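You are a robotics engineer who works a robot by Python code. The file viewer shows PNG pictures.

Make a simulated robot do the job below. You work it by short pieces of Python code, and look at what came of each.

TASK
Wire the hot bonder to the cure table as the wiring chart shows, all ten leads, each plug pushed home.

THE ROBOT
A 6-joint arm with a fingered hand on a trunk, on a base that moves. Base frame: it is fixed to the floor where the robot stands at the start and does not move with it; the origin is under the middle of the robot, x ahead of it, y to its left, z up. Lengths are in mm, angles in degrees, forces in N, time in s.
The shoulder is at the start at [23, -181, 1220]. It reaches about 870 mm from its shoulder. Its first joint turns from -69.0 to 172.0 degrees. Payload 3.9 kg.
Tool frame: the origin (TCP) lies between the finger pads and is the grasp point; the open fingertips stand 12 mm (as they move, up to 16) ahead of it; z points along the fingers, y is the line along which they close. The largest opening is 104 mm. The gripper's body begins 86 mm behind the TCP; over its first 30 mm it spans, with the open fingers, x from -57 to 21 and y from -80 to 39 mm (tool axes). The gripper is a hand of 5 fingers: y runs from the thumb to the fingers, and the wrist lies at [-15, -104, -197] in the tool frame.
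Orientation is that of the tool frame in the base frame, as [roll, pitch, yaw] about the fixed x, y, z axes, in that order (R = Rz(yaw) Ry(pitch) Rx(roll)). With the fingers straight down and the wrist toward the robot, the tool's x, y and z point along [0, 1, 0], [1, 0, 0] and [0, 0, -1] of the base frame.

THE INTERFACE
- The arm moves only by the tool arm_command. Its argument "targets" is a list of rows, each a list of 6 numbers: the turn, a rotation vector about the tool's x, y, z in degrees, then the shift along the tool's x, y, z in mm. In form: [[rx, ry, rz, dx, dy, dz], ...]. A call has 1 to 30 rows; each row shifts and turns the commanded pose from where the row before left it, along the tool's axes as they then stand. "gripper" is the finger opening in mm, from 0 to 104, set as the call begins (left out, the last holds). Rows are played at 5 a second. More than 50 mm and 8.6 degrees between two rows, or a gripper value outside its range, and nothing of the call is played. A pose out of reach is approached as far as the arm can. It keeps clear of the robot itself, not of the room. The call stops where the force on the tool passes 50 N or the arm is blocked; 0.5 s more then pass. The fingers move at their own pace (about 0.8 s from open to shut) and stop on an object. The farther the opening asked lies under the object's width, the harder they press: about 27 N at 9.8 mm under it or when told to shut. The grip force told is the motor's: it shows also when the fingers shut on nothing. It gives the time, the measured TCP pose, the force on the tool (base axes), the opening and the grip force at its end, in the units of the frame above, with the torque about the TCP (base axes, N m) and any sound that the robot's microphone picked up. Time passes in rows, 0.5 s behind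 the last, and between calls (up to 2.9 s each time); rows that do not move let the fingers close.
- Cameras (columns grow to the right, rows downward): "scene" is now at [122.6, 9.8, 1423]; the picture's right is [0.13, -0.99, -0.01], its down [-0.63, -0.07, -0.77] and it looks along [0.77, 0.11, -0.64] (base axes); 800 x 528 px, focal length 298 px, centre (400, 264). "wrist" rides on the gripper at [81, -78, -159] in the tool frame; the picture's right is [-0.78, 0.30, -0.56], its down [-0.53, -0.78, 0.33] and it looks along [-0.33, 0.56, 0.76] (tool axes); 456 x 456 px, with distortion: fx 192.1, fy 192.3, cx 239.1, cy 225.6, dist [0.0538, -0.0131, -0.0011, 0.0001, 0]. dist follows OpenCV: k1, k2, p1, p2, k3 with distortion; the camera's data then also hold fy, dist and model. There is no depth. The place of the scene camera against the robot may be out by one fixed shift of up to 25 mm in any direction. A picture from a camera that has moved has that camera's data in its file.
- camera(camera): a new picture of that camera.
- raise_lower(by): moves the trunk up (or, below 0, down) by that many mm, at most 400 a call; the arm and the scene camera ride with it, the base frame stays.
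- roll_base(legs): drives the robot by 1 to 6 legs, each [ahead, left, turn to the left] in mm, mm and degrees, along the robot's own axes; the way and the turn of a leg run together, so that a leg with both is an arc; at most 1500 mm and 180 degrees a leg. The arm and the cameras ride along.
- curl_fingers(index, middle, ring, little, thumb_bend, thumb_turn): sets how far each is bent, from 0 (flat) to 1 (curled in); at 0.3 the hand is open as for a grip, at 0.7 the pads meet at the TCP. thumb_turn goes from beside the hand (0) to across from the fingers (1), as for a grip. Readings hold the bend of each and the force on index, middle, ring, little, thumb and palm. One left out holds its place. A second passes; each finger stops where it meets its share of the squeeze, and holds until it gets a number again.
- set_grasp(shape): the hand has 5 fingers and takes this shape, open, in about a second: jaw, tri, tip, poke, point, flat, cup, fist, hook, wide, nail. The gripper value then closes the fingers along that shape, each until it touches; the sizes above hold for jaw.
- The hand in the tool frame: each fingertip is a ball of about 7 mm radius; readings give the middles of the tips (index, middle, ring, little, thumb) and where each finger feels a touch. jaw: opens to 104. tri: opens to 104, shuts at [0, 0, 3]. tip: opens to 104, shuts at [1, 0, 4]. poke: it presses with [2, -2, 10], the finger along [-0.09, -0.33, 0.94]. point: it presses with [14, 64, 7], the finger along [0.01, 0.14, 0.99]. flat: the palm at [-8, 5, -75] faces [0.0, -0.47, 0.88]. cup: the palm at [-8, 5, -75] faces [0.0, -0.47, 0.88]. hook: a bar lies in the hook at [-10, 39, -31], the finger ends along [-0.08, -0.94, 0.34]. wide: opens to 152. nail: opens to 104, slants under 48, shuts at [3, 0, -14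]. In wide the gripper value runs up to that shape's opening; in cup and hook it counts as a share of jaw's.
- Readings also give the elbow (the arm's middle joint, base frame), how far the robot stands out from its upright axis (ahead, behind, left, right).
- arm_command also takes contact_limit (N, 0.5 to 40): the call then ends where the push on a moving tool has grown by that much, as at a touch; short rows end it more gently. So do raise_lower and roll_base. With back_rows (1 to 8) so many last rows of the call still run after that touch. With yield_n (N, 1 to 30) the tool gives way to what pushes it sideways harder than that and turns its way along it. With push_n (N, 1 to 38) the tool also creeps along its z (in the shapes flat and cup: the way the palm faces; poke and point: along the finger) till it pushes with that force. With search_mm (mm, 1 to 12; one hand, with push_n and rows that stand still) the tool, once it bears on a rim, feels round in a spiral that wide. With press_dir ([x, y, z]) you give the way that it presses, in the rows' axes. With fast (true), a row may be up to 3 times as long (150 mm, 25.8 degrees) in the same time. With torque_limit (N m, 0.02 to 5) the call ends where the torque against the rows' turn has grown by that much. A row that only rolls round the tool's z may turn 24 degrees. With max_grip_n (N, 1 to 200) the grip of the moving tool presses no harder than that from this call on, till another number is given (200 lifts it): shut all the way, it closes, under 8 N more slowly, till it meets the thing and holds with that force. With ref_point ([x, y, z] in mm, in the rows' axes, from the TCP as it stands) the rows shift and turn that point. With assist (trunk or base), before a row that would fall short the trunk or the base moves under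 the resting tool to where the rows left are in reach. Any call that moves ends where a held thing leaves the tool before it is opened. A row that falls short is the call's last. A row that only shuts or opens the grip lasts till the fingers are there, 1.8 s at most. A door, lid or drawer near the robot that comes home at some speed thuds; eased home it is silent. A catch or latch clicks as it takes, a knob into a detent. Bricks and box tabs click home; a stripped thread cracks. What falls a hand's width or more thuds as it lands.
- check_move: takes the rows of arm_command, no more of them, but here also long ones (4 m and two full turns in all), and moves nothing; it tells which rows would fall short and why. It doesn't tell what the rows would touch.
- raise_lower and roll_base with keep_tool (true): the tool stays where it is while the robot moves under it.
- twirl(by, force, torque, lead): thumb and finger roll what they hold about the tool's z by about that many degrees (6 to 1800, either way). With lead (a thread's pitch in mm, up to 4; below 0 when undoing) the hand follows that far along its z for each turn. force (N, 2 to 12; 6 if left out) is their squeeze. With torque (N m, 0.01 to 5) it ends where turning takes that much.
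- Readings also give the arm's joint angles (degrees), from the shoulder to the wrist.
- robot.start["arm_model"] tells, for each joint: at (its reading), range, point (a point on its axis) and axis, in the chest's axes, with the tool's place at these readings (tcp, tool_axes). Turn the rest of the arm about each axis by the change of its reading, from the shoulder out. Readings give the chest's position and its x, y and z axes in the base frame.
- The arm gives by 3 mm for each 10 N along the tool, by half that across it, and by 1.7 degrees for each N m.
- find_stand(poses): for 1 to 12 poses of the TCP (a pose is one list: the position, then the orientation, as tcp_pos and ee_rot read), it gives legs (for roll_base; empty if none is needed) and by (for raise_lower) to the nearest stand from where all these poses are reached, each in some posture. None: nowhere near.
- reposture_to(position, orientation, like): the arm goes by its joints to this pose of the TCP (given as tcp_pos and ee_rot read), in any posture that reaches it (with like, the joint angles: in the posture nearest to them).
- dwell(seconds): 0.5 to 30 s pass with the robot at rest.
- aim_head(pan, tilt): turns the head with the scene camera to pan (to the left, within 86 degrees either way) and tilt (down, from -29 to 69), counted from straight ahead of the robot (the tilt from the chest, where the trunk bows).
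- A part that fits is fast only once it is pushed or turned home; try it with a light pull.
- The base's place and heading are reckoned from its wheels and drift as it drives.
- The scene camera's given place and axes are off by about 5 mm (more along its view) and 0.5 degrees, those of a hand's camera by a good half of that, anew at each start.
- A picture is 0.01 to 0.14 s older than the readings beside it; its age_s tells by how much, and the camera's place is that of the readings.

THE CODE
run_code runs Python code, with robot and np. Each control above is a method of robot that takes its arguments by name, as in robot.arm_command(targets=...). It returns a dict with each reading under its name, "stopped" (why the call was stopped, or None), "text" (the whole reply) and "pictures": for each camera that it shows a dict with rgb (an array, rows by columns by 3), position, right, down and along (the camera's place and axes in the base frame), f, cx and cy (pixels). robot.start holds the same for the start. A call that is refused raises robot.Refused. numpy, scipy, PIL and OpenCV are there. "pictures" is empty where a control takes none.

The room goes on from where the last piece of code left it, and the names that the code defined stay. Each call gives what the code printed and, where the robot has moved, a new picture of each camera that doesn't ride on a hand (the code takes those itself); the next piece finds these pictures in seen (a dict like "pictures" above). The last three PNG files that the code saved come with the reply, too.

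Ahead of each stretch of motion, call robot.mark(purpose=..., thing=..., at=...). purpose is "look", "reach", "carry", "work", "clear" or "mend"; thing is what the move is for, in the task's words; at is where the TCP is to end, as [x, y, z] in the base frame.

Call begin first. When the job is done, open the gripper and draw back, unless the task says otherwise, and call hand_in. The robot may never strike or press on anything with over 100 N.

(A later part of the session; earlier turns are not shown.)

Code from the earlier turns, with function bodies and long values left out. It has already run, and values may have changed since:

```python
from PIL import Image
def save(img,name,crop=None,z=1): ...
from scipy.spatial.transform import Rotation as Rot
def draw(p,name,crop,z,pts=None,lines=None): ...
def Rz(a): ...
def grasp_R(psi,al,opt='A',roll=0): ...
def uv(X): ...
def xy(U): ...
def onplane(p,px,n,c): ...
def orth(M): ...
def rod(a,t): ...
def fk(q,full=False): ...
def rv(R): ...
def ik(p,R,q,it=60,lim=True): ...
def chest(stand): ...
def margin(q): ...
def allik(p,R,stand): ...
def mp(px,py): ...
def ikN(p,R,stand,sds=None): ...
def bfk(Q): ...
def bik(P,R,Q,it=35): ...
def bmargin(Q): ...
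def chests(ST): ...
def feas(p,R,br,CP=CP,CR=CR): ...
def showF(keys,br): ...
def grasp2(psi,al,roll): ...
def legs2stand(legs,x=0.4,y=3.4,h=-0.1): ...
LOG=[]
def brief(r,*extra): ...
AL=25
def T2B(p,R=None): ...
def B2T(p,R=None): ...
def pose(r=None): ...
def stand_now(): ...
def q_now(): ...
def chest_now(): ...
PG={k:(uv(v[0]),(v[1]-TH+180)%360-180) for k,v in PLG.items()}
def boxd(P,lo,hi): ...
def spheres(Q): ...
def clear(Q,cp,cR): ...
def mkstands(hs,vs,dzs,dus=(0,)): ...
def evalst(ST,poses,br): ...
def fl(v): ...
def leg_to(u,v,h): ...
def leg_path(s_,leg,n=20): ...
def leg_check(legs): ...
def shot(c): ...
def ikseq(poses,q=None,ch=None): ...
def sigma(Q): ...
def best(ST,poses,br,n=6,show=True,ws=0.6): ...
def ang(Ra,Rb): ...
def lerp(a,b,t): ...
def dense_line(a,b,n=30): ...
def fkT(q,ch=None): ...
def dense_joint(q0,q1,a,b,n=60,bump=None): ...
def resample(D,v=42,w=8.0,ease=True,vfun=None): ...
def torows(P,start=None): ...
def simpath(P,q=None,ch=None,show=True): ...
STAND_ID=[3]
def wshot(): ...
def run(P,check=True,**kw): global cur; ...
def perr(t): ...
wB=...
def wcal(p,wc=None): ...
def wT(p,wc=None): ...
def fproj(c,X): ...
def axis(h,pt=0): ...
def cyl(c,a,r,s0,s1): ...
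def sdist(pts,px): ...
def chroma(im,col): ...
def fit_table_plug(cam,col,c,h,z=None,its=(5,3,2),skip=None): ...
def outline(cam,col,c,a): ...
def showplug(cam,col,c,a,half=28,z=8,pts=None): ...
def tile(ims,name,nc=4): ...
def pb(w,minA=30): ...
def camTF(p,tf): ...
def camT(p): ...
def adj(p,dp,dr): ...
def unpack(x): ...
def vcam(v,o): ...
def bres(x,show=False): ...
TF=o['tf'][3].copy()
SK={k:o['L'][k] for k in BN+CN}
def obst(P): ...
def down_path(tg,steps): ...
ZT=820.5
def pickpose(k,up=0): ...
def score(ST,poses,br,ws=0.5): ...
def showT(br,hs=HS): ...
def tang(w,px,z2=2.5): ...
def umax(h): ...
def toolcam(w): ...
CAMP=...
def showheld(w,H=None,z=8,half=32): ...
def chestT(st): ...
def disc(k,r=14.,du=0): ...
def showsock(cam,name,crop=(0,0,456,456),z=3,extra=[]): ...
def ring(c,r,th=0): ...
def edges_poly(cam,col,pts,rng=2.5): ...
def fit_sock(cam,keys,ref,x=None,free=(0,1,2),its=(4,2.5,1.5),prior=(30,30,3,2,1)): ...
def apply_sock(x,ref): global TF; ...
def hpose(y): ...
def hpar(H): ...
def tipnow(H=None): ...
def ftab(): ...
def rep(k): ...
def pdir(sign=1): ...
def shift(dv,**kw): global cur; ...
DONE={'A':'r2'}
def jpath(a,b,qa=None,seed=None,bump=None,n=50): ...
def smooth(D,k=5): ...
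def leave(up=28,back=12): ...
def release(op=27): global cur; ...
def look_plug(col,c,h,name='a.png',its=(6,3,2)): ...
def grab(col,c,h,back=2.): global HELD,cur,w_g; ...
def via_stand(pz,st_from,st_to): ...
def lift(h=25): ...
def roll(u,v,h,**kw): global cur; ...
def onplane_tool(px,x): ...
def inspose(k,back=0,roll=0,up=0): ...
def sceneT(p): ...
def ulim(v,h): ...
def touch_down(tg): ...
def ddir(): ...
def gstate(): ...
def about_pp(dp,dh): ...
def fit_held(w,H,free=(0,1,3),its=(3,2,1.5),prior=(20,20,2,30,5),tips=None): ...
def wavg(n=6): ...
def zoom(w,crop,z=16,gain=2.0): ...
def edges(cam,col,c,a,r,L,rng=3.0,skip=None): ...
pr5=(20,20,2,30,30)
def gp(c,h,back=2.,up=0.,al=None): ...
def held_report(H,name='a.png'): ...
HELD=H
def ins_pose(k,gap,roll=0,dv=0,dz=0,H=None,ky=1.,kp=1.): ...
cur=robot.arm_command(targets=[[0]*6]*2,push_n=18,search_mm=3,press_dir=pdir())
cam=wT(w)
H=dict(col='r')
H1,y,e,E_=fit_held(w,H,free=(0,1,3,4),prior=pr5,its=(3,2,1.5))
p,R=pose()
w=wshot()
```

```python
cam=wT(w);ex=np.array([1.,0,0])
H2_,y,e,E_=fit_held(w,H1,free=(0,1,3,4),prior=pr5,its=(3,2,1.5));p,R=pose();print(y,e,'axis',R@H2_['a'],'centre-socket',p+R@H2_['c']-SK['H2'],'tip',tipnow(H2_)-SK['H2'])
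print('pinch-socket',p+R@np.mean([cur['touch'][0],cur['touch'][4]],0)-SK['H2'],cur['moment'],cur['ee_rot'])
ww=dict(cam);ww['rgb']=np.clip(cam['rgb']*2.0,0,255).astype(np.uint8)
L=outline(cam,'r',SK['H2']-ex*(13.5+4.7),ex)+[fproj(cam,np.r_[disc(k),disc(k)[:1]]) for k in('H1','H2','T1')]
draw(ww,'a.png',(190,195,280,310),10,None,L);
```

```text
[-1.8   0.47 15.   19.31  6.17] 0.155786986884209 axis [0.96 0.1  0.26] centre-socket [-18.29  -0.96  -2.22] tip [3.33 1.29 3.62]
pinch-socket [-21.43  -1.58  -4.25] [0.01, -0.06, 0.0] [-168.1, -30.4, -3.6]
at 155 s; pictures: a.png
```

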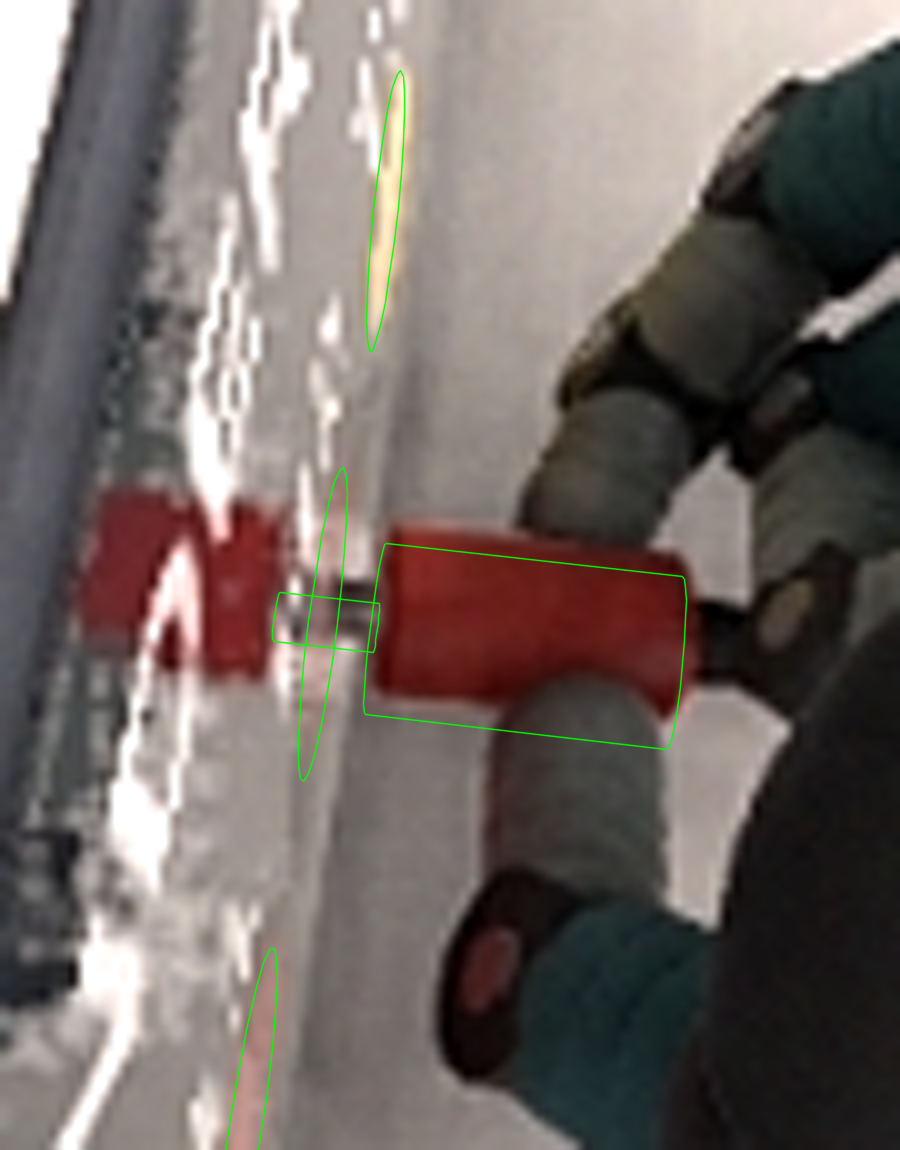

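```python
def pivot(pz,X,rvec,dp):
    M=Rot.from_rotvec(np.radians(rvec)).as_matrix();return (X+M@(pz[0]-X)+np.array(dp,float),M@pz[1])
p0=pose();X=SK['H2']+[2,0,0]
t1=pivot(p0,X,[0,5,0],[-2.5,1.5,1.8])
P=[lerp(p0,t1,t) for t in (.35,.7,1)]+[(t1[0]+[g,0,0],t1[1]) for g in np.arange(1.2,15,1.2)]
print(clear(ikseq([(t1[0]+[7,0,0],t1[1])])[0],*chest_now()),t1[0]+t1[1]@CAMP)
run(P[:3]);rep('H2');print('pinch-socket',pose()[0]+pose()[1]@np.mean([cur['touch'][0],cur['touch'][4]],0)-SK['H2'])
shift([[1.2,0,0]]*12,contact_limit=15);rep('H2');gstate();print('pinch-socket',pose()[0]+pose()[1]@np.mean([cur['touch'][0],cur['touch'][4]],0)-SK['H2'])
w=wshot();Image.fromarray(zoom(w,(190,215,280,290),12,2.0)).save('a.png')
```

```text
[12.6] [ 851.47  507.16 1040.22]
tip-socket [ 5.6 -0.   5.2] F [-1.8 -1.7 -3.7] w 8.2 touch [[2.7, 7.8, -14.1], [1.6, -6.8, -14.1]] []
pinch-socket [-21.37  -0.59  -1.42]
tip-socket [10.9 -0.9  5.7] F [-6.2 -0.9 -0.5] w 8.3 touch [[2.8, 7.8, -13.8], [-0.3, -6.0, -14.9]] ['heard: snap', "stopped in row 12: the force on the tool changed by as much as was asked; the commanded pose now lies on the row's line, as far along as the tool got"]
t 159.1 z 850.5 w 8.3 grip 26.7 [25.5, 0.1, 0.0, 0.1, 26.5, 0.0] tips [3.7, 11.1, -13.4] [-1.0, -10.7, -16.3] touch [[2.8, 7.8, -13.8], None, None, None, [-0.3, -6.0, -14.9]] F [-6.2 -0.9 -0.5] stopped in row 12: the force on the tool changed by as much as was asked; the commanded pose now lies on the row's line, as far along as the tool got
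pinch-socket [-17.02  -1.38  -1.15]
at 159 s; pictures: scene, a.png
```

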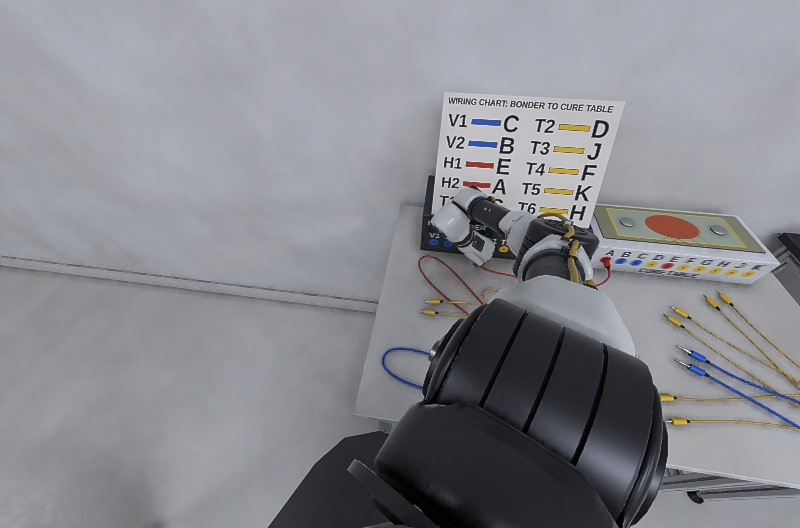

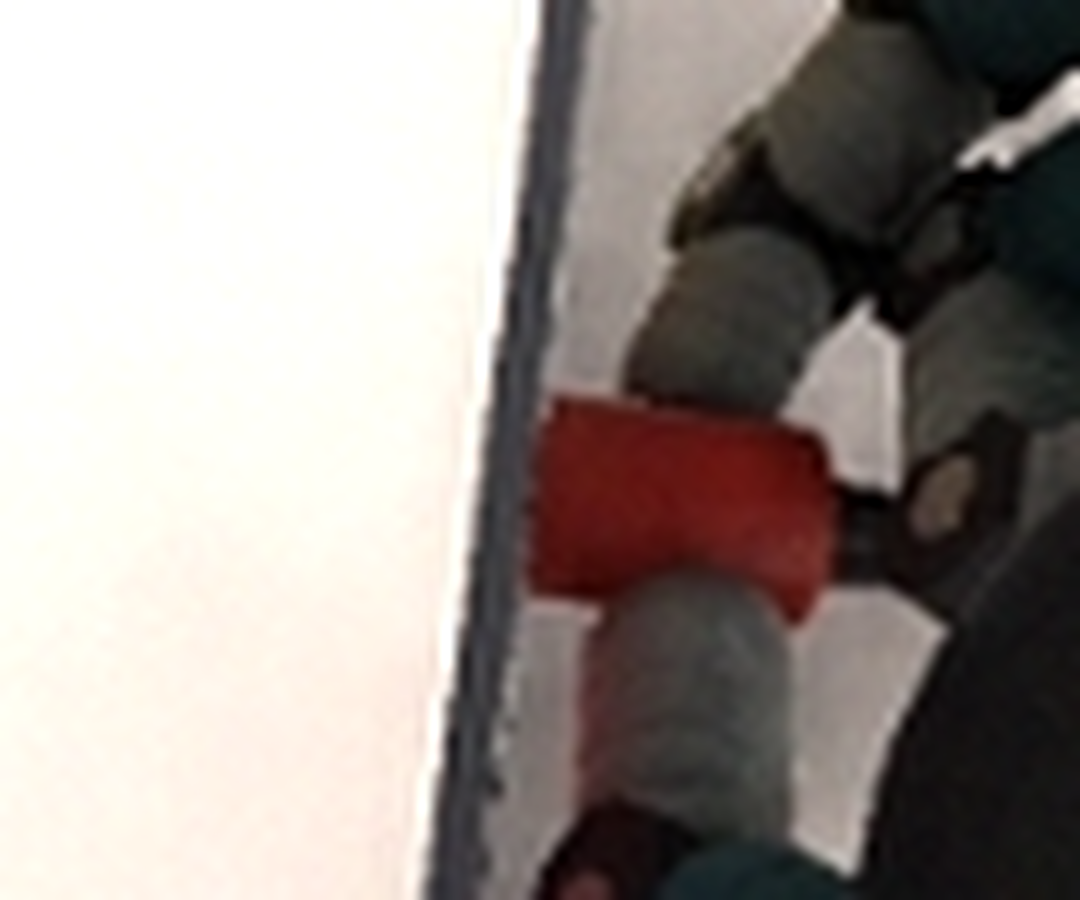

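```python
def pullcheck(k,f=3.0):
    f0=-ftab()[0];u0=pose()[0][0];n=int((max(f0,0)+f)/1.5/0.8)+5
    shift([[-0.8,0,0]]*n,contact_limit=float(max(f0,0)+f));print('pull: from',round(f0,1),'moved',round(pose()[0][0]-u0,1),'of',round(0.8*n,1));rep(k)
    return bool(cur['stopped'])
pullcheck('H2')
```

```text
pull: from 6.2 moved -3.4 of 9.6
tip-socket [7.5 0.3 5.9] F [ 2.1 -0.6 -2.3] w 7.7 touch [[2.9, 8.2, -14.2], [1.6, -6.6, -14.1]] ["stopped in row 12: the force on the tool changed by as much as was asked; the commanded pose now lies on the row's line, as far along as the tool got"]
at 162 s; pictures: scene
```

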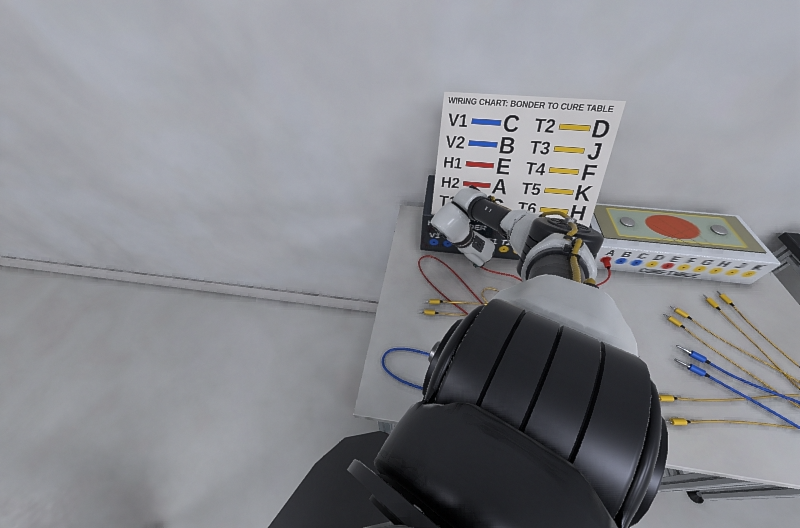

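```python
DONE['H2']='r2'
release(26)
p,R=pose();a=(p+[-14,0,32],R);b=(p+[-70,-10,62],R)
P=resample(smooth(dense_line((p,R),a,10)+dense_line(a,b,10)[1:]),v=30);Q,inf=simpath(P)
if min(inf['margin'])>2: run(P)
w=wshot();cam=wT(w);print(fit_sock(cam,['V2','H1','T1','T2','T3'],'H2',free=(0,1,2)))
draw(cam,'a.png',(0,0,456,456),3,None,outline(cam,'r',SK['H2']-ex*13.5,ex))
Image.fromarray(np.hstack([zoom(wB,(80,60,240,180),5,1.2),zoom(wB,(230,60,390,180),5,1.2)])).save('b.png')
```

```text
{'n': 5, 'err': np.float64(50.6), 'margin': [11.0, 50.0, 55.0, 22.0, 38.0, 147.0], 'clear': 27, 'sigma': 7, 'step': 17, 'zmin': 866, 'qend': [-55.0, 97.0, 80.0, -108.0, 59.0, 6.0]}
CHECK: would fall short: row 4, 5 (row 4: the arm can't take that pose from this posture; short by 12.0 mm and 0.0 degrees; no clear posture reaches the last pose from here; it does with the base 0.0 mm ahead and 100.0 to the left; it does with the tool turned by [0.0, -15.0, -2.0] degrees about the base axes; with assist the robot looks for a place from which the rows are in reach)
fingertips at the last pose, as now bent (base frame): [[641.0, 588.0, 924.0], [617.0, 607.0, 952.0], [597.0, 609.0, 954.0], [585.0, 611.0, 954.0], [639.0, 629.0, 931.0]]
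(None, None, None)
at 163 s; pictures: scene, a.png, b.png
```

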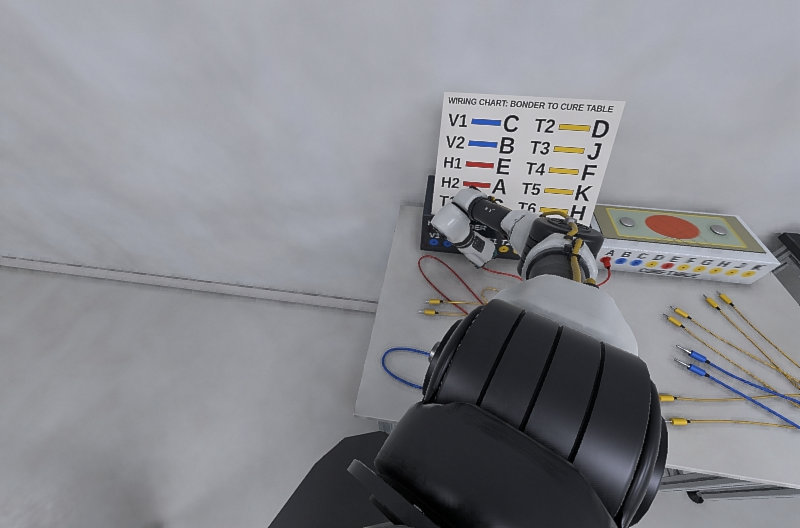

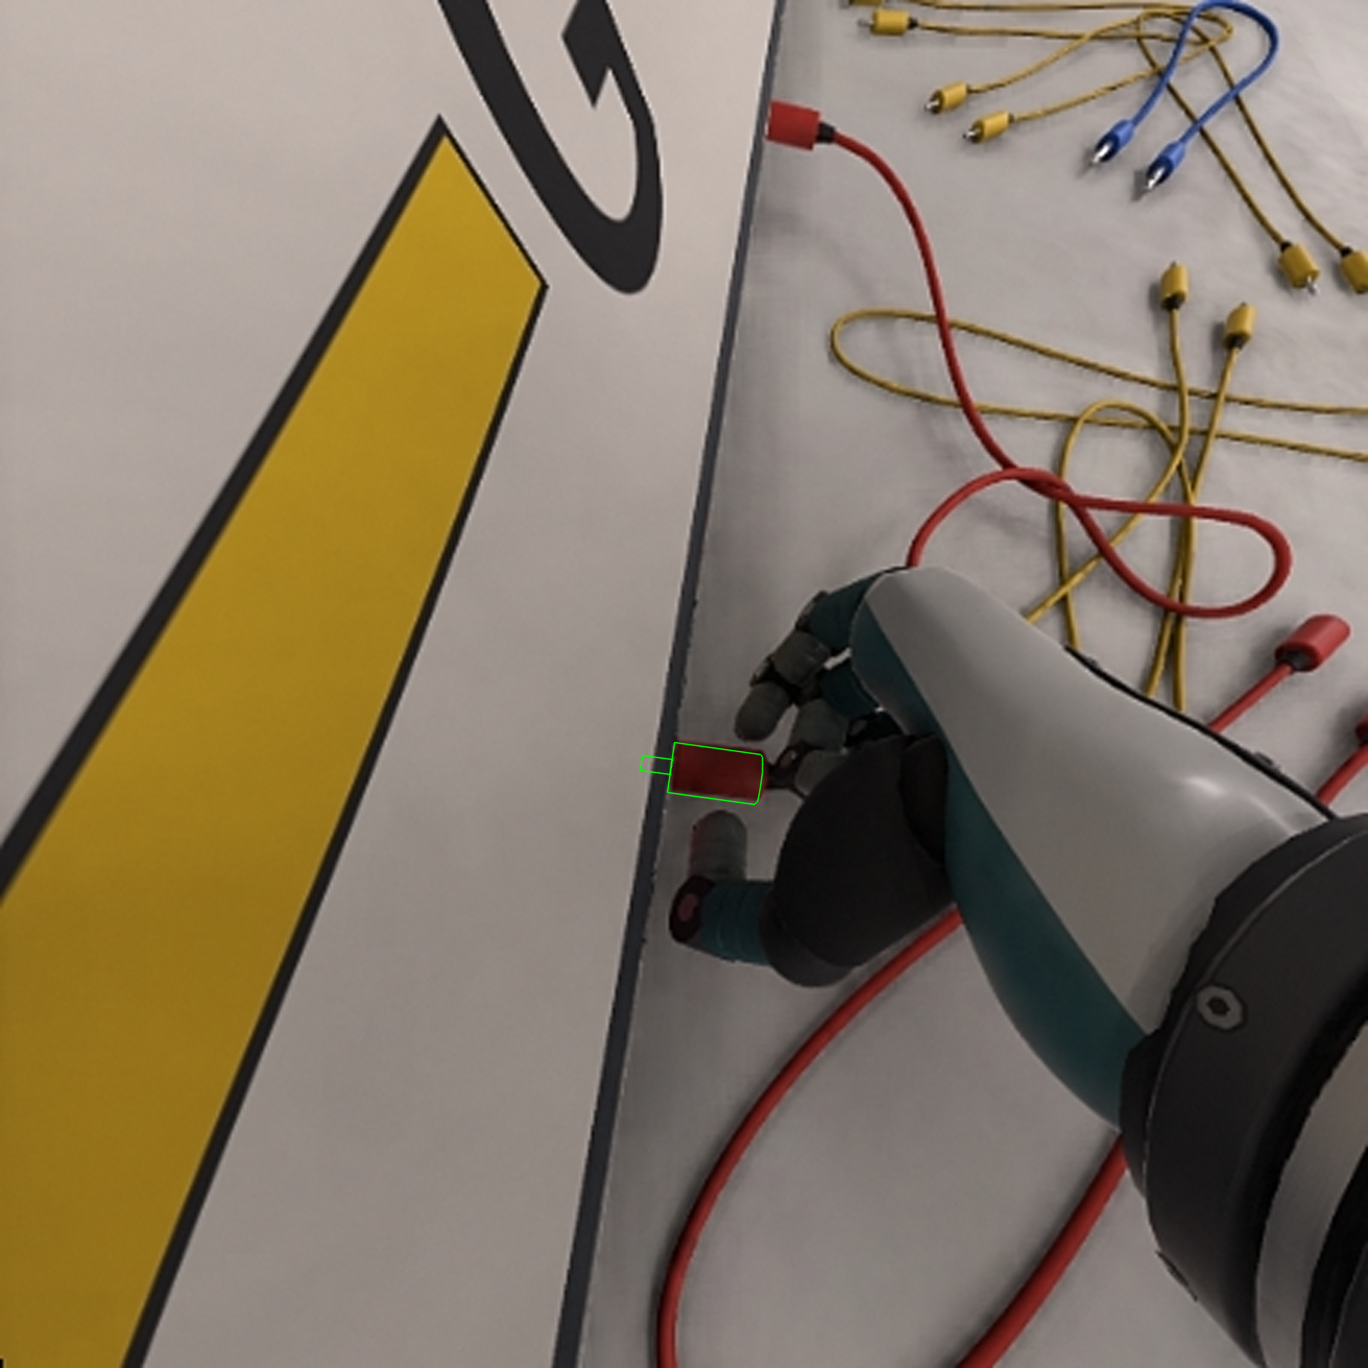

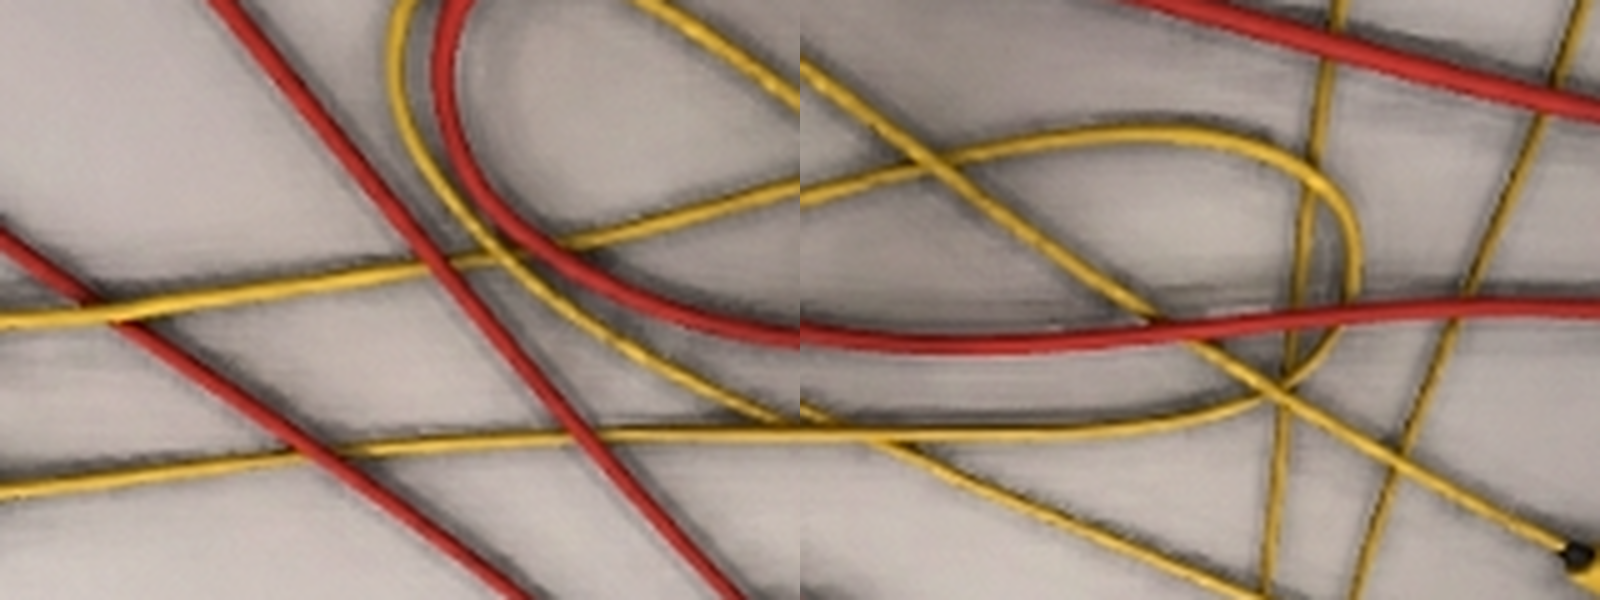

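```python
PP=np.array([0.5,0,3.5])
def gp(c,h,back=2.,up=0.,al=None):
    R=grasp_R(h,AL if al is None else al);return (np.r_[np.array(c)[:2],ZT+9.2+up]-back*axis(h)-R@PP,R)
def pickpose(k,up=0): return gp(PG[k][0],PG[k][1],up=up)
def inspose(k,back=0,roll=0,up=0):
    R=grasp_R(0,AL,'A',roll);return (SK[k]+[-15-back,0,up]-R@PP,R)
def task_poses(t): return [inspose(t),inspose(t,60,0,10)] if t in SK else [pickpose(t),pickpose(t,45)]
def table(ST,tasks,br):
    return {t:score(ST,task_poses(t),br)[0] for t in tasks}
STN=mkstands((5,15,25,35,45),range(-120,521,40),(120,))
print(PG['yf1'],PG['yf2'],PG['ye1'],PG['ye2'])
TT=table(STN,['yf1','K','yf2','T5','ye1','H','ye2','T6'],'N')
def top(ST,TT,ts,n=3):
    sc=np.min([TT[t] for t in ts],0);print(ts,[(np.round(ST[i][:3]).astype(int).tolist(),round(sc[i])) for i in np.argsort(-sc)[:n]])
for ts in (['yf1','K','yf2'],['yf1','K','yf2','T5'],['yf2','T5'],['T5','ye1'],['T5','ye1','H','ye2','T6'],['ye1','H','ye2','T6'],['ye1','H','ye2'],['ye2','T6'],['yf2','T5','ye1','H','ye2','T6']): top(STN,TT,ts)
```

```text
(array([ 791.41, -229.26,  828.36]), np.float64(20.02283939823249)) (array([ 771.2 , -186.36,  828.36]), np.float64(21.291470908680026)) (array([725.17, -88.73, 828.36]), np.float64(47.71889043316375)) (array([695.42, -59.92, 828.36]), np.float64(45.451759889199366))
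['yf1', 'K', 'yf2'] [([136, 40, 35], 32), ([136, 0, 35], 31), ([136, 80, 35], 29)]
['yf1', 'K', 'yf2', 'T5'] [([160, -120, 5], -99), ([160, -80, 5], -99), ([160, -40, 5], -99)]
['yf2', 'T5'] [([136, 320, 35], 17), ([136, 360, 35], 14), ([143, 360, 25], 11)]
['T5', 'ye1'] [([143, 360, 25], 11), ([143, 400, 25], 9), ([143, 440, 25], 7)]
['T5', 'ye1', 'H', 'ye2', 'T6'] [([136, 240, 35], -11), ([160, -120, 5], -99), ([160, -40, 5], -99)]
['ye1', 'H', 'ye2', 'T6'] [([136, 240, 35], 4), ([143, 280, 25], -6), ([136, 200, 35], -9)]
['ye1', 'H', 'ye2'] [([136, 120, 35], 32), ([136, 80, 35], 31), ([136, 40, 35], 28)]
['ye2', 'T6'] [([151, 480, 15], 12), ([143, 320, 25], 11), ([143, 360, 25], 11)]
['yf2', 'T5', 'ye1', 'H', 'ye2', 'T6'] [([136, 240, 35], -11), ([160, -120, 5], -99), ([160, -40, 5], -99)]
at 163 s; pictures: none, as the robot has not moved
```

```python
SB=(143,350,25,120)
p,R=pose();a=(p+[-14,0,34],R)
for cand in ([730,600,960],[720,630,970],[700,640,980]):
    b=(np.array(cand,float),grasp_R(-5,AL));Q,E=ikseq([a,b]);print(cand,Q[1].round(),E,sigma(Q),clear(Q,*chest_now()),via_stand(b,SB,stand_now())[0].round())
b=(np.array([720,630,970.]),grasp_R(-5,AL));D0,a,qa=leave(34,14);D1,qb=jpath(a,b,qa);P=resample(smooth(D0+D1[1:]),v=40);simpath(P);print(np.array([p for p,R in P]).round())
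chB=chestT(SB)
for tN in ([660,-40,950],[640,-40,980],[680,-50,920]):
    t=(np.array(tN,float),grasp_R(45,AL));m,q=feas(*t,'N',chB[0][None],chB[1][None]);qq=np.linspace(qb,q[0],15);pp,_,_,_=bfk(qq);X=pp@chB[1].T+chB[0]
    print(tN,m,q.round(),'clear',clear(qq,*chB).min().round(),'zmin',X[:,2].min().round(),'umax',X[:,0].max().round(),X[::3].round().tolist())
```

```text
[730, 600, 960] [  -0.   60.   93. -156.  118.  -21.] [0. 0.] [48.95 57.93] [ 40.6  161.08] [637. -42. 960.]
[720, 630, 970] [   6.   55.   94. -163.  124.  -25.] [0. 0.] [48.95 61.  ] [ 40.6  180.07] [647. -12. 970.]
[700, 640, 980] [   6.   54.   98. -164.  128.  -24.] [0. 0.] [48.95 58.94] [ 40.6  204.26] [638.   8. 980.]
{'n': 8, 'err': np.float64(0.0), 'margin': [52.0, 78.0, 50.0, 1.0, -9.0, 147.0], 'clear': 32, 'sigma': 52, 'step': 8, 'zmin': 872, 'qend': [6.0, 55.0, 94.0, -163.0, 124.0, -25.0]}
[[834. 459. 872.]
 [811. 483. 885.]
 [789. 515. 891.]
 [770. 547. 903.]
 [753. 577. 922.]
 [737. 605. 944.]
 [725. 623. 962.]
 [720. 630. 970.]]
[660, -40, 950] [-99.] [[0. 0. 0. 0. 0. 0.]] clear -68.0 zmin 487.0 umax 660.0 [[645.0, -16.0, 971.0], [622.0, 137.0, 831.0], [644.0, 243.0, 780.0], [647.0, 209.0, 677.0], [453.0, 130.0, 520.0]]
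[640, -40, 980] [-99.] [[0. 0. 0. 0. 0. 0.]] clear -68.0 zmin 487.0 umax 660.0 [[645.0, -16.0, 971.0], [622.0, 137.0, 831.0], [644.0, 243.0, 780.0], [647.0, 209.0, 677.0], [453.0, 130.0, 520.0]]
[680, -50, 920] [-99.] [[0. 0. 0. 0. 0. 0.]] clear -68.0 zmin 487.0 umax 660.0 [[645.0, -16.0, 971.0], [622.0, 137.0, 831.0], [644.0, 243.0, 780.0], [647.0, 209.0, 677.0], [453.0, 130.0, 520.0]]
at 163 s; pictures: none, as the robot has not moved
```

```python
m,qpre=feas(*pickpose('ye2',45),'N',chB[0][None],chB[1][None]);print('pre',m,qpre.round(),q_now())
def jshow(q,ch):
    p,R=fkT(np.array(q,float),ch);return p.round(),'hd',round(np.degrees(np.arctan2(R[1,0],R[0,0]))),'tilt',round(np.degrees(np.arccos(-R[2,2]))),'cl',clear(np.array([q],float),*ch).round(),'sg',sigma(np.array([q],float)).round()
for qP in ([-5,60,78,-150,100,-25],[0,55,80,-148,102,-25],[0,55,88,-145,105,-25]):
  print(qP,jshow(qP,chest_now()),jshow(qP,chB))
  for qN in (qpre[0],qpre[0]+[0,0,15,0,-15,0],qpre[0]+[0,0,25,0,-22,0]):
    qq=np.linspace(qP,qN,15);X=bfk(qq)[0]@chB[1].T+chB[0]
    print('   ',jshow(qN,chB),'path clear',clear(qq,*chB).min().round(),'zmin',X[:,2].min().round(),'umax',X[:,0].max().round(),X[7].round())
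```

```text
pre [26.39] [[-40.  64.  89.   1. -29. 129.]] [  -7.7   64.    55.  -144.7   76.4  -26.1]
[-5, 60, 78, -150, 100, -25] (array([753., 560., 883.]), 'hd', -7, 'tilt', 19, 'cl', array([91.]), 'sg', array([64.])) (array([628., -91., 883.]), 'hd', -45, 'tilt', 19, 'cl', array([124.]), 'sg', array([64.]))
    (array([693., -63., 878.]), 'hd', 45, 'tilt', 25, 'cl', array([109.]), 'sg', array([34.])) path clear 108.0 zmin 856.0 umax 720.0 [683. 103. 900.]
    (array([681.,  11., 904.]), 'hd', 45, 'tilt', 25, 'cl', array([136.]), 'sg', array([31.])) path clear 112.0 zmin 863.0 umax 723.0 [694. 152. 939.]
    (array([667.,  67., 930.]), 'hd', 47, 'tilt', 27, 'cl', array([161.]), 'sg', array([22.])) path clear 116.0 zmin 867.0 umax 715.0 [693. 185. 966.]
[0, 55, 80, -148, 102, -25] (array([722., 622., 876.]), 'hd', -8, 'tilt', 17, 'cl', array([111.]), 'sg', array([70.])) (array([642., -23., 877.]), 'hd', -46, 'tilt', 17, 'cl', array([125.]), 'sg', array([70.]))
    (array([693., -63., 878.]), 'hd', 45, 'tilt', 25, 'cl', array([109.]), 'sg', array([34.])) path clear 109.0 zmin 860.0 umax 722.0 [687. 130. 910.]
    (array([681.,  11., 904.]), 'hd', 45, 'tilt', 25, 'cl', array([136.]), 'sg', array([31.])) path clear 119.0 zmin 867.0 umax 725.0 [697. 176. 952.]
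    (array([667.,  67., 930.]), 'hd', 47, 'tilt', 27, 'cl', array([161.]), 'sg', array([22.])) path clear 121.0 zmin 870.0 umax 716.0 [695. 207. 981.]
[0, 55, 88, -145, 105, -25] (array([691., 659., 898.]), 'hd', -4, 'tilt', 18, 'cl', array([148.]), 'sg', array([68.])) (array([640.,  25., 898.]), 'hd', -42, 'tilt', 18, 'cl', array([149.]), 'sg', array([68.]))
    (array([693., -63., 878.]), 'hd', 45, 'tilt', 25, 'cl', array([109.]), 'sg', array([34.])) path clear 109.0 zmin 878.0 umax 720.0 [675. 162. 927.]
    (array([681.,  11., 904.]), 'hd', 45, 'tilt', 25, 'cl', array([136.]), 'sg', array([31.])) path clear 136.0 zmin 890.0 umax 720.0 [682. 207. 970.]
    (array([667.,  67., 930.]), 'hd', 47, 'tilt', 27, 'cl', array([161.]), 'sg', array([22.])) path clear 144.0 zmin 892.0 umax 710.0 [677. 236. 999.]
at 163 s; pictures: none, as the robot has not moved
```

```python
ST=mkstands((15,20,25,30,35),range(260,461,20),(120,))
ps=sum([task_poses(t) for t in('ye2','T6','yf2','T5')],[])
res_=best(ST,ps,'N',4,ws=0.5)
```

```text
[143.0, 360.0, 25.0, 120.0] m [38, 25, 18, 28, 22, 37, 11, 24] cl [64, 109, 27, 84, 64, 109, 27, 84] sg [45, 31, 57, 92, 43, 53, 47, 87] [[-28, 52, 80, 4, -26, 111], [-41, 66, 87, 0, -27, 132], [38, 7, 38, -40, -73, 131], [24, 5, 63, -39, -83, 125], [6, 46, 42, 13, -30, 94], [-4, 53, 57, 18, -38, 101], [42, 3, 31, -43, -73, 135], [27, 1, 59, -43, -84, 127]]
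[143.0, 380.0, 25.0, 120.0] m [37, 23, 20, 30, 14, 32, 15, 26] cl [64, 109, 27, 84, 64, 109, 27, 84] sg [39, 25, 61, 93, 32, 47, 52, 90] [[-29, 53, 77, 6, -23, 110], [-43, 67, 84, -2, -22, 136], [36, 9, 40, -38, -73, 129], [23, 7, 65, -37, -83, 124], [11, 47, 34, 17, -26, 87], [-1, 54, 52, 21, -35, 96], [40, 5, 35, -42, -73, 133], [25, 3, 61, -41, -84, 126]]
[143.0, 340.0, 25.0, 120.0] m [39, 28, 15, 26, 28, 41, 6, 22] cl [64, 109, 27, 84, 64, 109, 27, 84] sg [50, 37, 53, 90, 52, 59, 39, 84] [[-27, 50, 83, 3, -30, 110], [-38, 63, 90, 1, -31, 127], [40, 5, 35, -41, -73, 132], [25, 3, 61, -41, -84, 126], [3, 46, 48, 10, -33, 99], [-6, 53, 61, 15, -40, 105], [44, 1, 26, -45, -72, 137], [29, -1, 56, -45, -84, 129]]
[147.0, 380.0, 20.0, 120.0] m [48, 39, 13, 25, 8, 28, 6, 21] cl [64, 109, 27, 84, 64, 109, 27, 84] sg [49, 47, 50, 89, 27, 51, 39, 84] [[-18, 48, 78, 14, -28, 91], [-27, 58, 86, 14, -31, 103], [41, 4, 33, -43, -70, 130], [26, 2, 60, -42, -80, 123], [22, 42, 28, 13, -26, 79], [11, 48, 48, 17, -37, 87], [45, 0, 26, -46, -70, 135], [29, -2, 56, -46, -81, 126]]
at 163 s; pictures: none, as the robot has not moved
```

```python
SB=(142,358,25,120);chB=chestT(SB)
def go(P,minm=2,**kw):
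    Q,inf=simpath(P)
    if min(inf['margin'])<minm or inf['err']>0.6 or inf['clear']<3: print('NOT RUN');return False
    return run(P,**kw)
qP=np.array([0,58,90,-143,104,-22.]);b=fkT(qP);print(b[0])
D0,a,qa=leave(34,14);D1=dense_joint(qa,qP,a,b,40,bump=[-3,4,4,0,0,0]);P=resample(smooth(D0+D1[1:]),v=40);print(np.array([p for p,R in P]).round())
robot.mark(purpose='clear',thing='seated red plug',at=fl(T2B(b[0])))
if go(P):
    wl=wshot()
    robot.mark(purpose='reach',thing='yellow lead plug',at=fl(T2B(pickpose('ye2')[0])))
    cur=robot.set_grasp(shape='tip')
    roll(*SB[:3]);brief(cur,'joint angles');w=wshot();save(w['rgb'],'a.png',None,2.5);save(wl['rgb'],'b.png',None,2.5)
```

```text
[703.37 664.38 919.79]
[[834. 459. 870.]
 [819. 481. 890.]
 [802. 513. 897.]
 [784. 543. 903.]
 [764. 574. 908.]
 [743. 604. 912.]
 [723. 634. 915.]
 [709. 655. 918.]
 [703. 664. 920.]]
{'n': 9, 'err': np.float64(0.0), 'margin': [50.0, 76.0, 54.0, 21.0, 11.0, 148.0], 'clear': 31, 'sigma': 50, 'step': 8, 'zmin': 870, 'qend': [-0.0, 58.0, 90.0, -143.0, 104.0, -22.0]}
leg [-142.263, -208.695, -38.254] (np.float64(10.9), 123)
STOP stopped in leg 1: the robot was blocked (the scanner: something stands in the base's way); the commanded pose is now the measured one
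stand [133. 527.  50. 119.]
{'t': 171.4, 'stopped': "stopped in leg 1: the robot was blocked (the scanner: something stands in the base's way); the commanded pose is now the measured one", 'tcp_pos': [604.9, 603.7, 919.3], 'ee_rot': [-163.8, -14.8, -3.9], 'wrist_force': [-1.3, 0.0, 0.1], 'width': 95.4, 'gripper_force': 0.1, 'joint angles': [-0.6, 58.2, 0.0, 91.3, -143.2, 104.4, -21.1]}
at 172 s; pictures: scene, a.png, b.png
```

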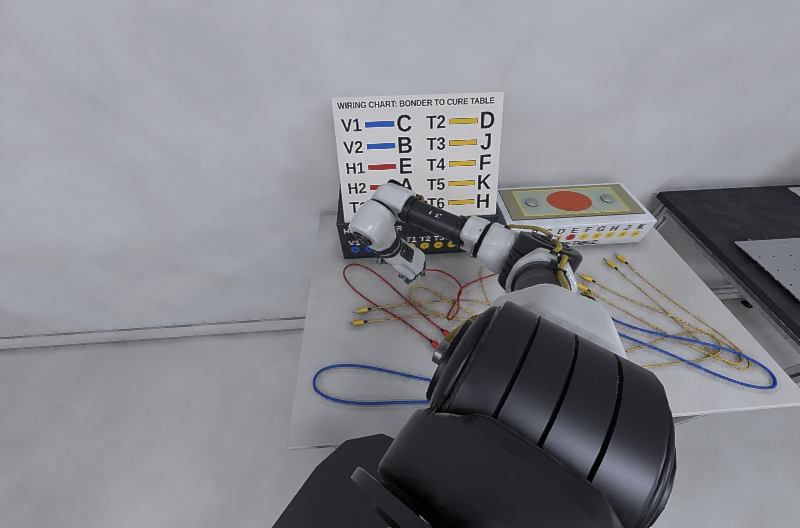

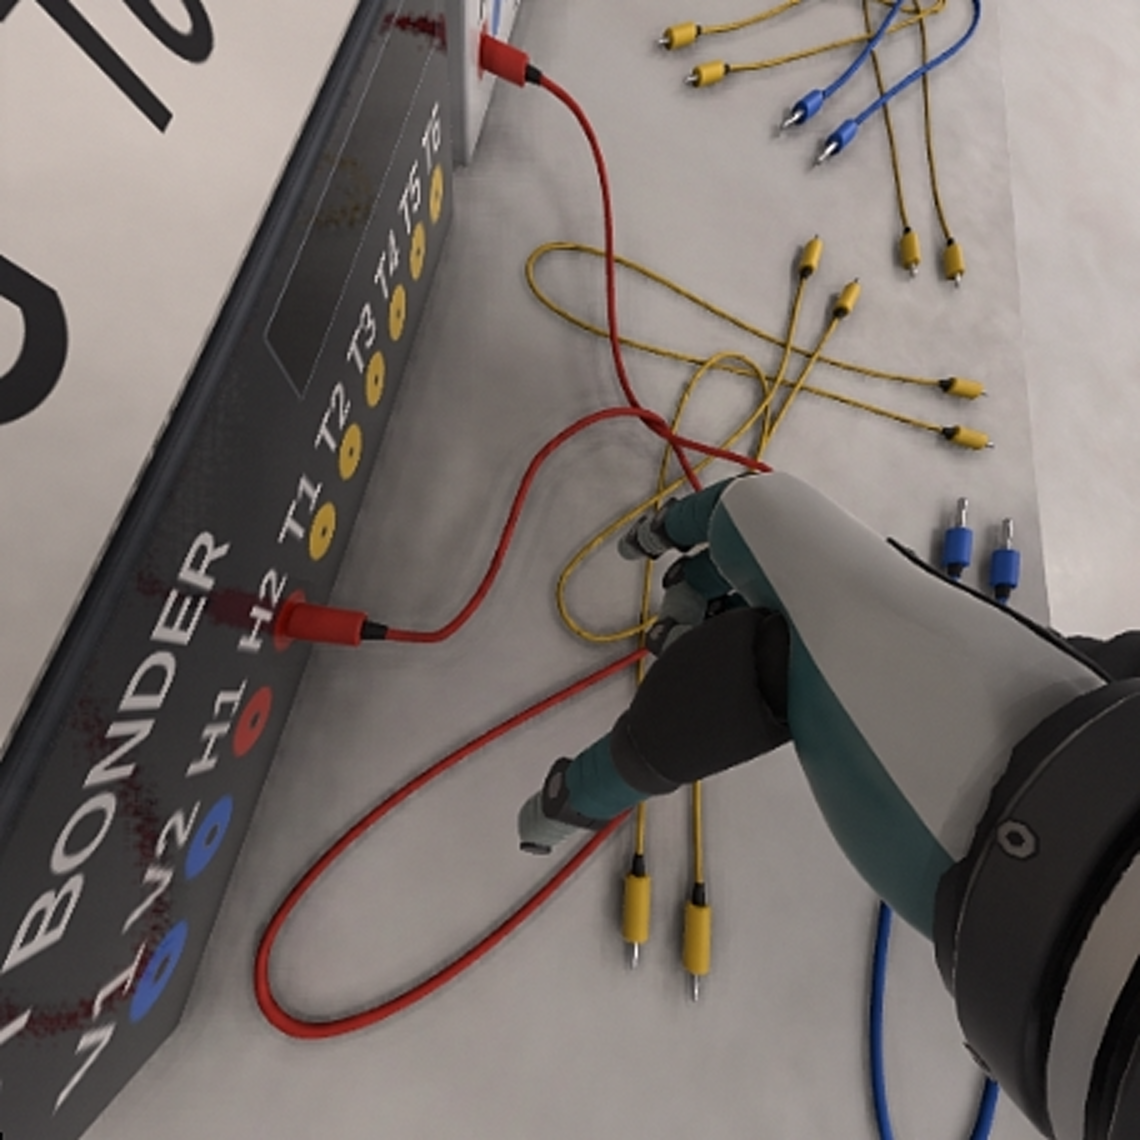

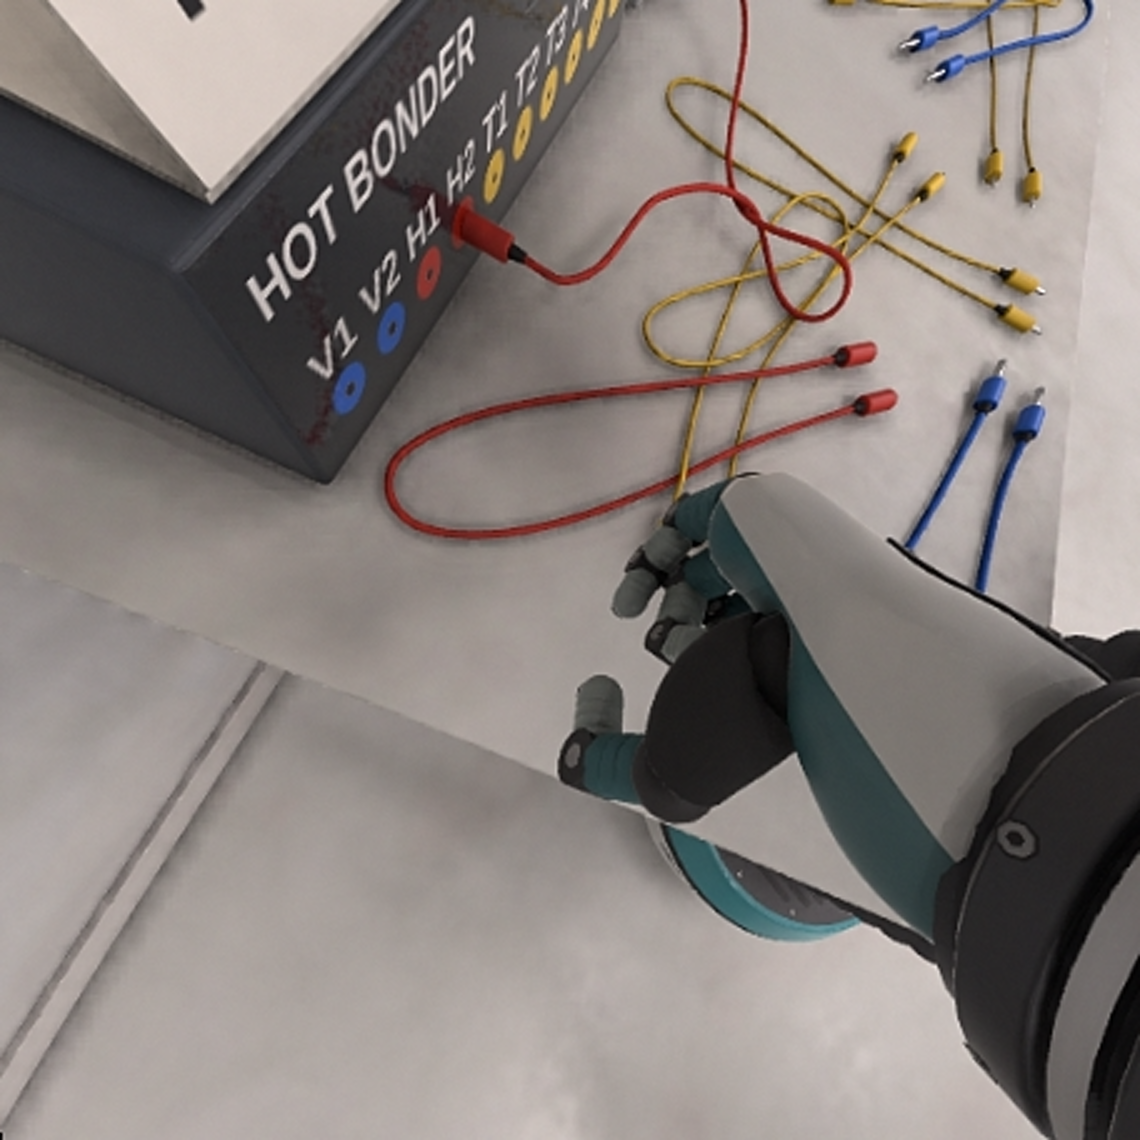

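```python
cam=wT(w);x,n_,e=fit_sock(cam,['V1','V2','H1','T1','T2','T3','T4','T5','T6'],'T1',free=(0,1,2),its=(7,4,2.5,1.5));print(x,n_,e);apply_sock(x,'T1');print(stand_now());w_left=w;TF_left=TF.copy()
def ulim(v,h):
    u=umax(h)
    for lu,lv in ((426,-381),(430,680),(428,-557)):
        if abs(v-lv)<352: u=min(u,lu-np.sqrt(352**2-(v-lv)**2))
    return u
roll(140,358,25);brief(cur,'joint angles')
```

```text
[-1.51 -4.24 -0.4   0.    0.  ] {'V1': 97, 'V2': 81, 'H1': 68, 'T1': 55, 'T2': 52, 'T3': 50, 'T4': 50, 'T5': 50, 'T6': 47} 0.1160504417530035
(np.float64(134.1970284239027), np.float64(526.1564506714772), np.float64(50.354342644229), 118.59999999999991)
leg [-98.992, -137.758, -25.354] (np.float64(20.8), 120)
STOP stopped in leg 1: the robot was blocked (the scanner: something stands in the base's way); the commanded pose is now the measured one
stand [129. 528.  50. 120.]
{'t': 176.3, 'stopped': "stopped in leg 1: the robot was blocked (the scanner: something stands in the base's way); the commanded pose is now the measured one", 'tcp_pos': [605.6, 597.1, 918.7], 'ee_rot': [-163.8, -14.7, -4.2], 'wrist_force': [-0.8, 0.1, -0.4], 'width': 95.4, 'gripper_force': 0.0, 'joint angles': [-0.6, 58.2, 0.0, 91.3, -143.2, 104.3, -21.1]}
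at 177 s; pictures: scene
```

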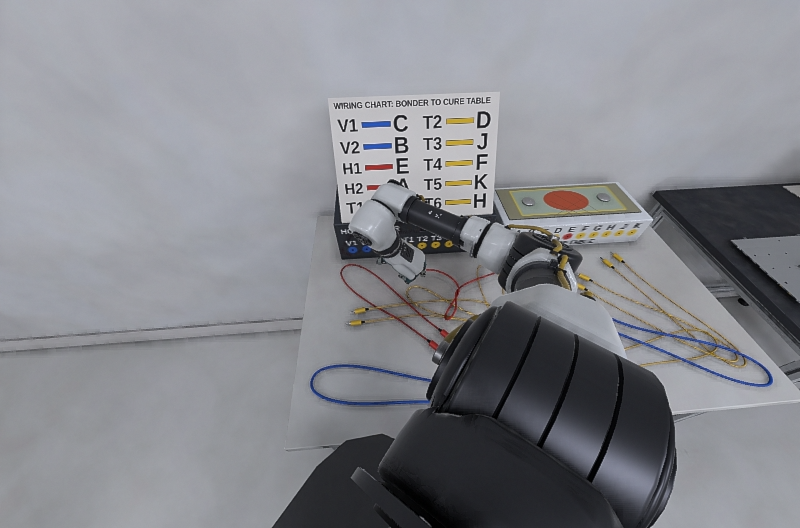

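```python
def umax(h):
    a=np.radians(abs(h));return 339-(156*np.cos(a)+155*np.sin(a))
def ulim(v,h):
    u=umax(h)
    for lu,lv in ((426,-381),(430,680),(428,-557)):
        if abs(v-lv)<335: u=min(u,lu-np.sqrt(335**2-(v-lv)**2))
    return u
def leg_from(s_,u,v,h):
    t=h-s_[2];k=1 if abs(t)<1e-6 else np.sin(np.radians(t/2))/np.radians(t/2)
    a=Rz(s_[2]+t/2).T@np.array([u-s_[0],v-s_[1],0])/k;return fl([a[0],a[1],t])
def plan_roll(u,v,h):
    s_=stand_now();e0=max(0,s_[0]-ulim(s_[1],s_[2]))
    def excess(legs):
        t=s_;m=-99
        for i,leg in enumerate(legs):
            P=leg_path(t,leg,21)
            for j,x in enumerate(P): m=max(m,x[0]-ulim(x[1],x[2])-(e0*max(0,1-j/10) if i==0 else 0))
            t=P[-1]
        return m
    legs=[leg_from(s_,u,v,h)]
    if excess(legs)<=3: return legs,excess(legs)
    for n in (2,3):
      for du in range(0,80,4):
        t=s_;legs=[]
        for i in range(1,n+1):
            f_=i/n;x=(s_[0]+(u-s_[0])*f_-(du if i<n else 0),s_[1]+(v-s_[1])*f_,s_[2]+(h-s_[2])*f_,s_[3]);legs.append(leg_from(t,*x[:3]));t=x
        if excess(legs)<=3: return legs,excess(legs)
    return None,None
def roll(u,v,h,**kw):
    global cur
    legs,e=plan_roll(u,v,h);cl=leg_check(legs)[1];print('legs',legs,'excess',round(e,1),'clear',cl);assert cl>15
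    cur=robot.roll_base(legs=legs,**kw);STAND_ID[0]+=1;LOG.append(cur['text'])
    if cur['stopped']: print('STOP',cur['stopped'])
    print('stand',np.round(stand_now()));return not cur['stopped']
ST=mkstands((15,20,25,30,35),range(300,461,20),(120,))
res_=best(ST,ps,'N',3,ws=0.5);SB=res_[0][0];print(plan_roll(*SB[:3]))
```

```text
[132.0, 380.0, 25.0, 120.0] m [41, 28, 14, 31, 4, 27, 7, 26] cl [64, 109, 27, 84, 64, 109, 27, 84] sg [41, 31, 51, 90, 17, 45, 40, 85] [[-25, 52, 76, 10, -24, 105], [-38, 65, 83, 5, -24, 125], [40, 9, 34, -39, -70, 130], [25, 8, 62, -37, -82, 124], [20, 45, 24, 18, -23, 79], [4, 52, 47, 21, -35, 91], [44, 5, 27, -42, -70, 135], [28, 3, 57, -41, -82, 127]]
[126.0, 340.0, 30.0, 120.0] m [32, 10, 15, 30, 25, 39, 7, 27] cl [64, 109, 27, 84, 64, 109, 27, 84] sg [42, 13, 52, 90, 45, 51, 39, 84] [[-34, 55, 80, -2, -26, 125], [-54, 75, 85, -14, -25, 162], [39, 10, 35, -37, -74, 133], [24, 9, 62, -36, -85, 128], [-1, 49, 45, 14, -31, 103], [-13, 57, 59, 19, -37, 111], [44, 6, 27, -41, -73, 137], [28, 4, 57, -40, -85, 130]]
[132.0, 360.0, 25.0, 120.0] m [41, 30, 11, 29, 16, 33, 3, 24] cl [64, 109, 27, 84, 64, 109, 27, 84] sg [46, 37, 47, 88, 37, 52, 33, 82] [[-25, 51, 78, 7, -27, 106], [-36, 63, 86, 5, -28, 123], [41, 7, 31, -40, -71, 132], [26, 6, 60, -39, -82, 125], [12, 45, 36, 13, -28, 90], [1, 52, 53, 18, -38, 97], [46, 3, 23, -44, -70, 137], [29, 1, 55, -43, -82, 128]]
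([[-64.906, -40.729, -12.627], [-20.19, -74.763, -12.627]], np.float64(2.7336127269742834))
at 177 s; pictures: none, as the robot has not moved
```

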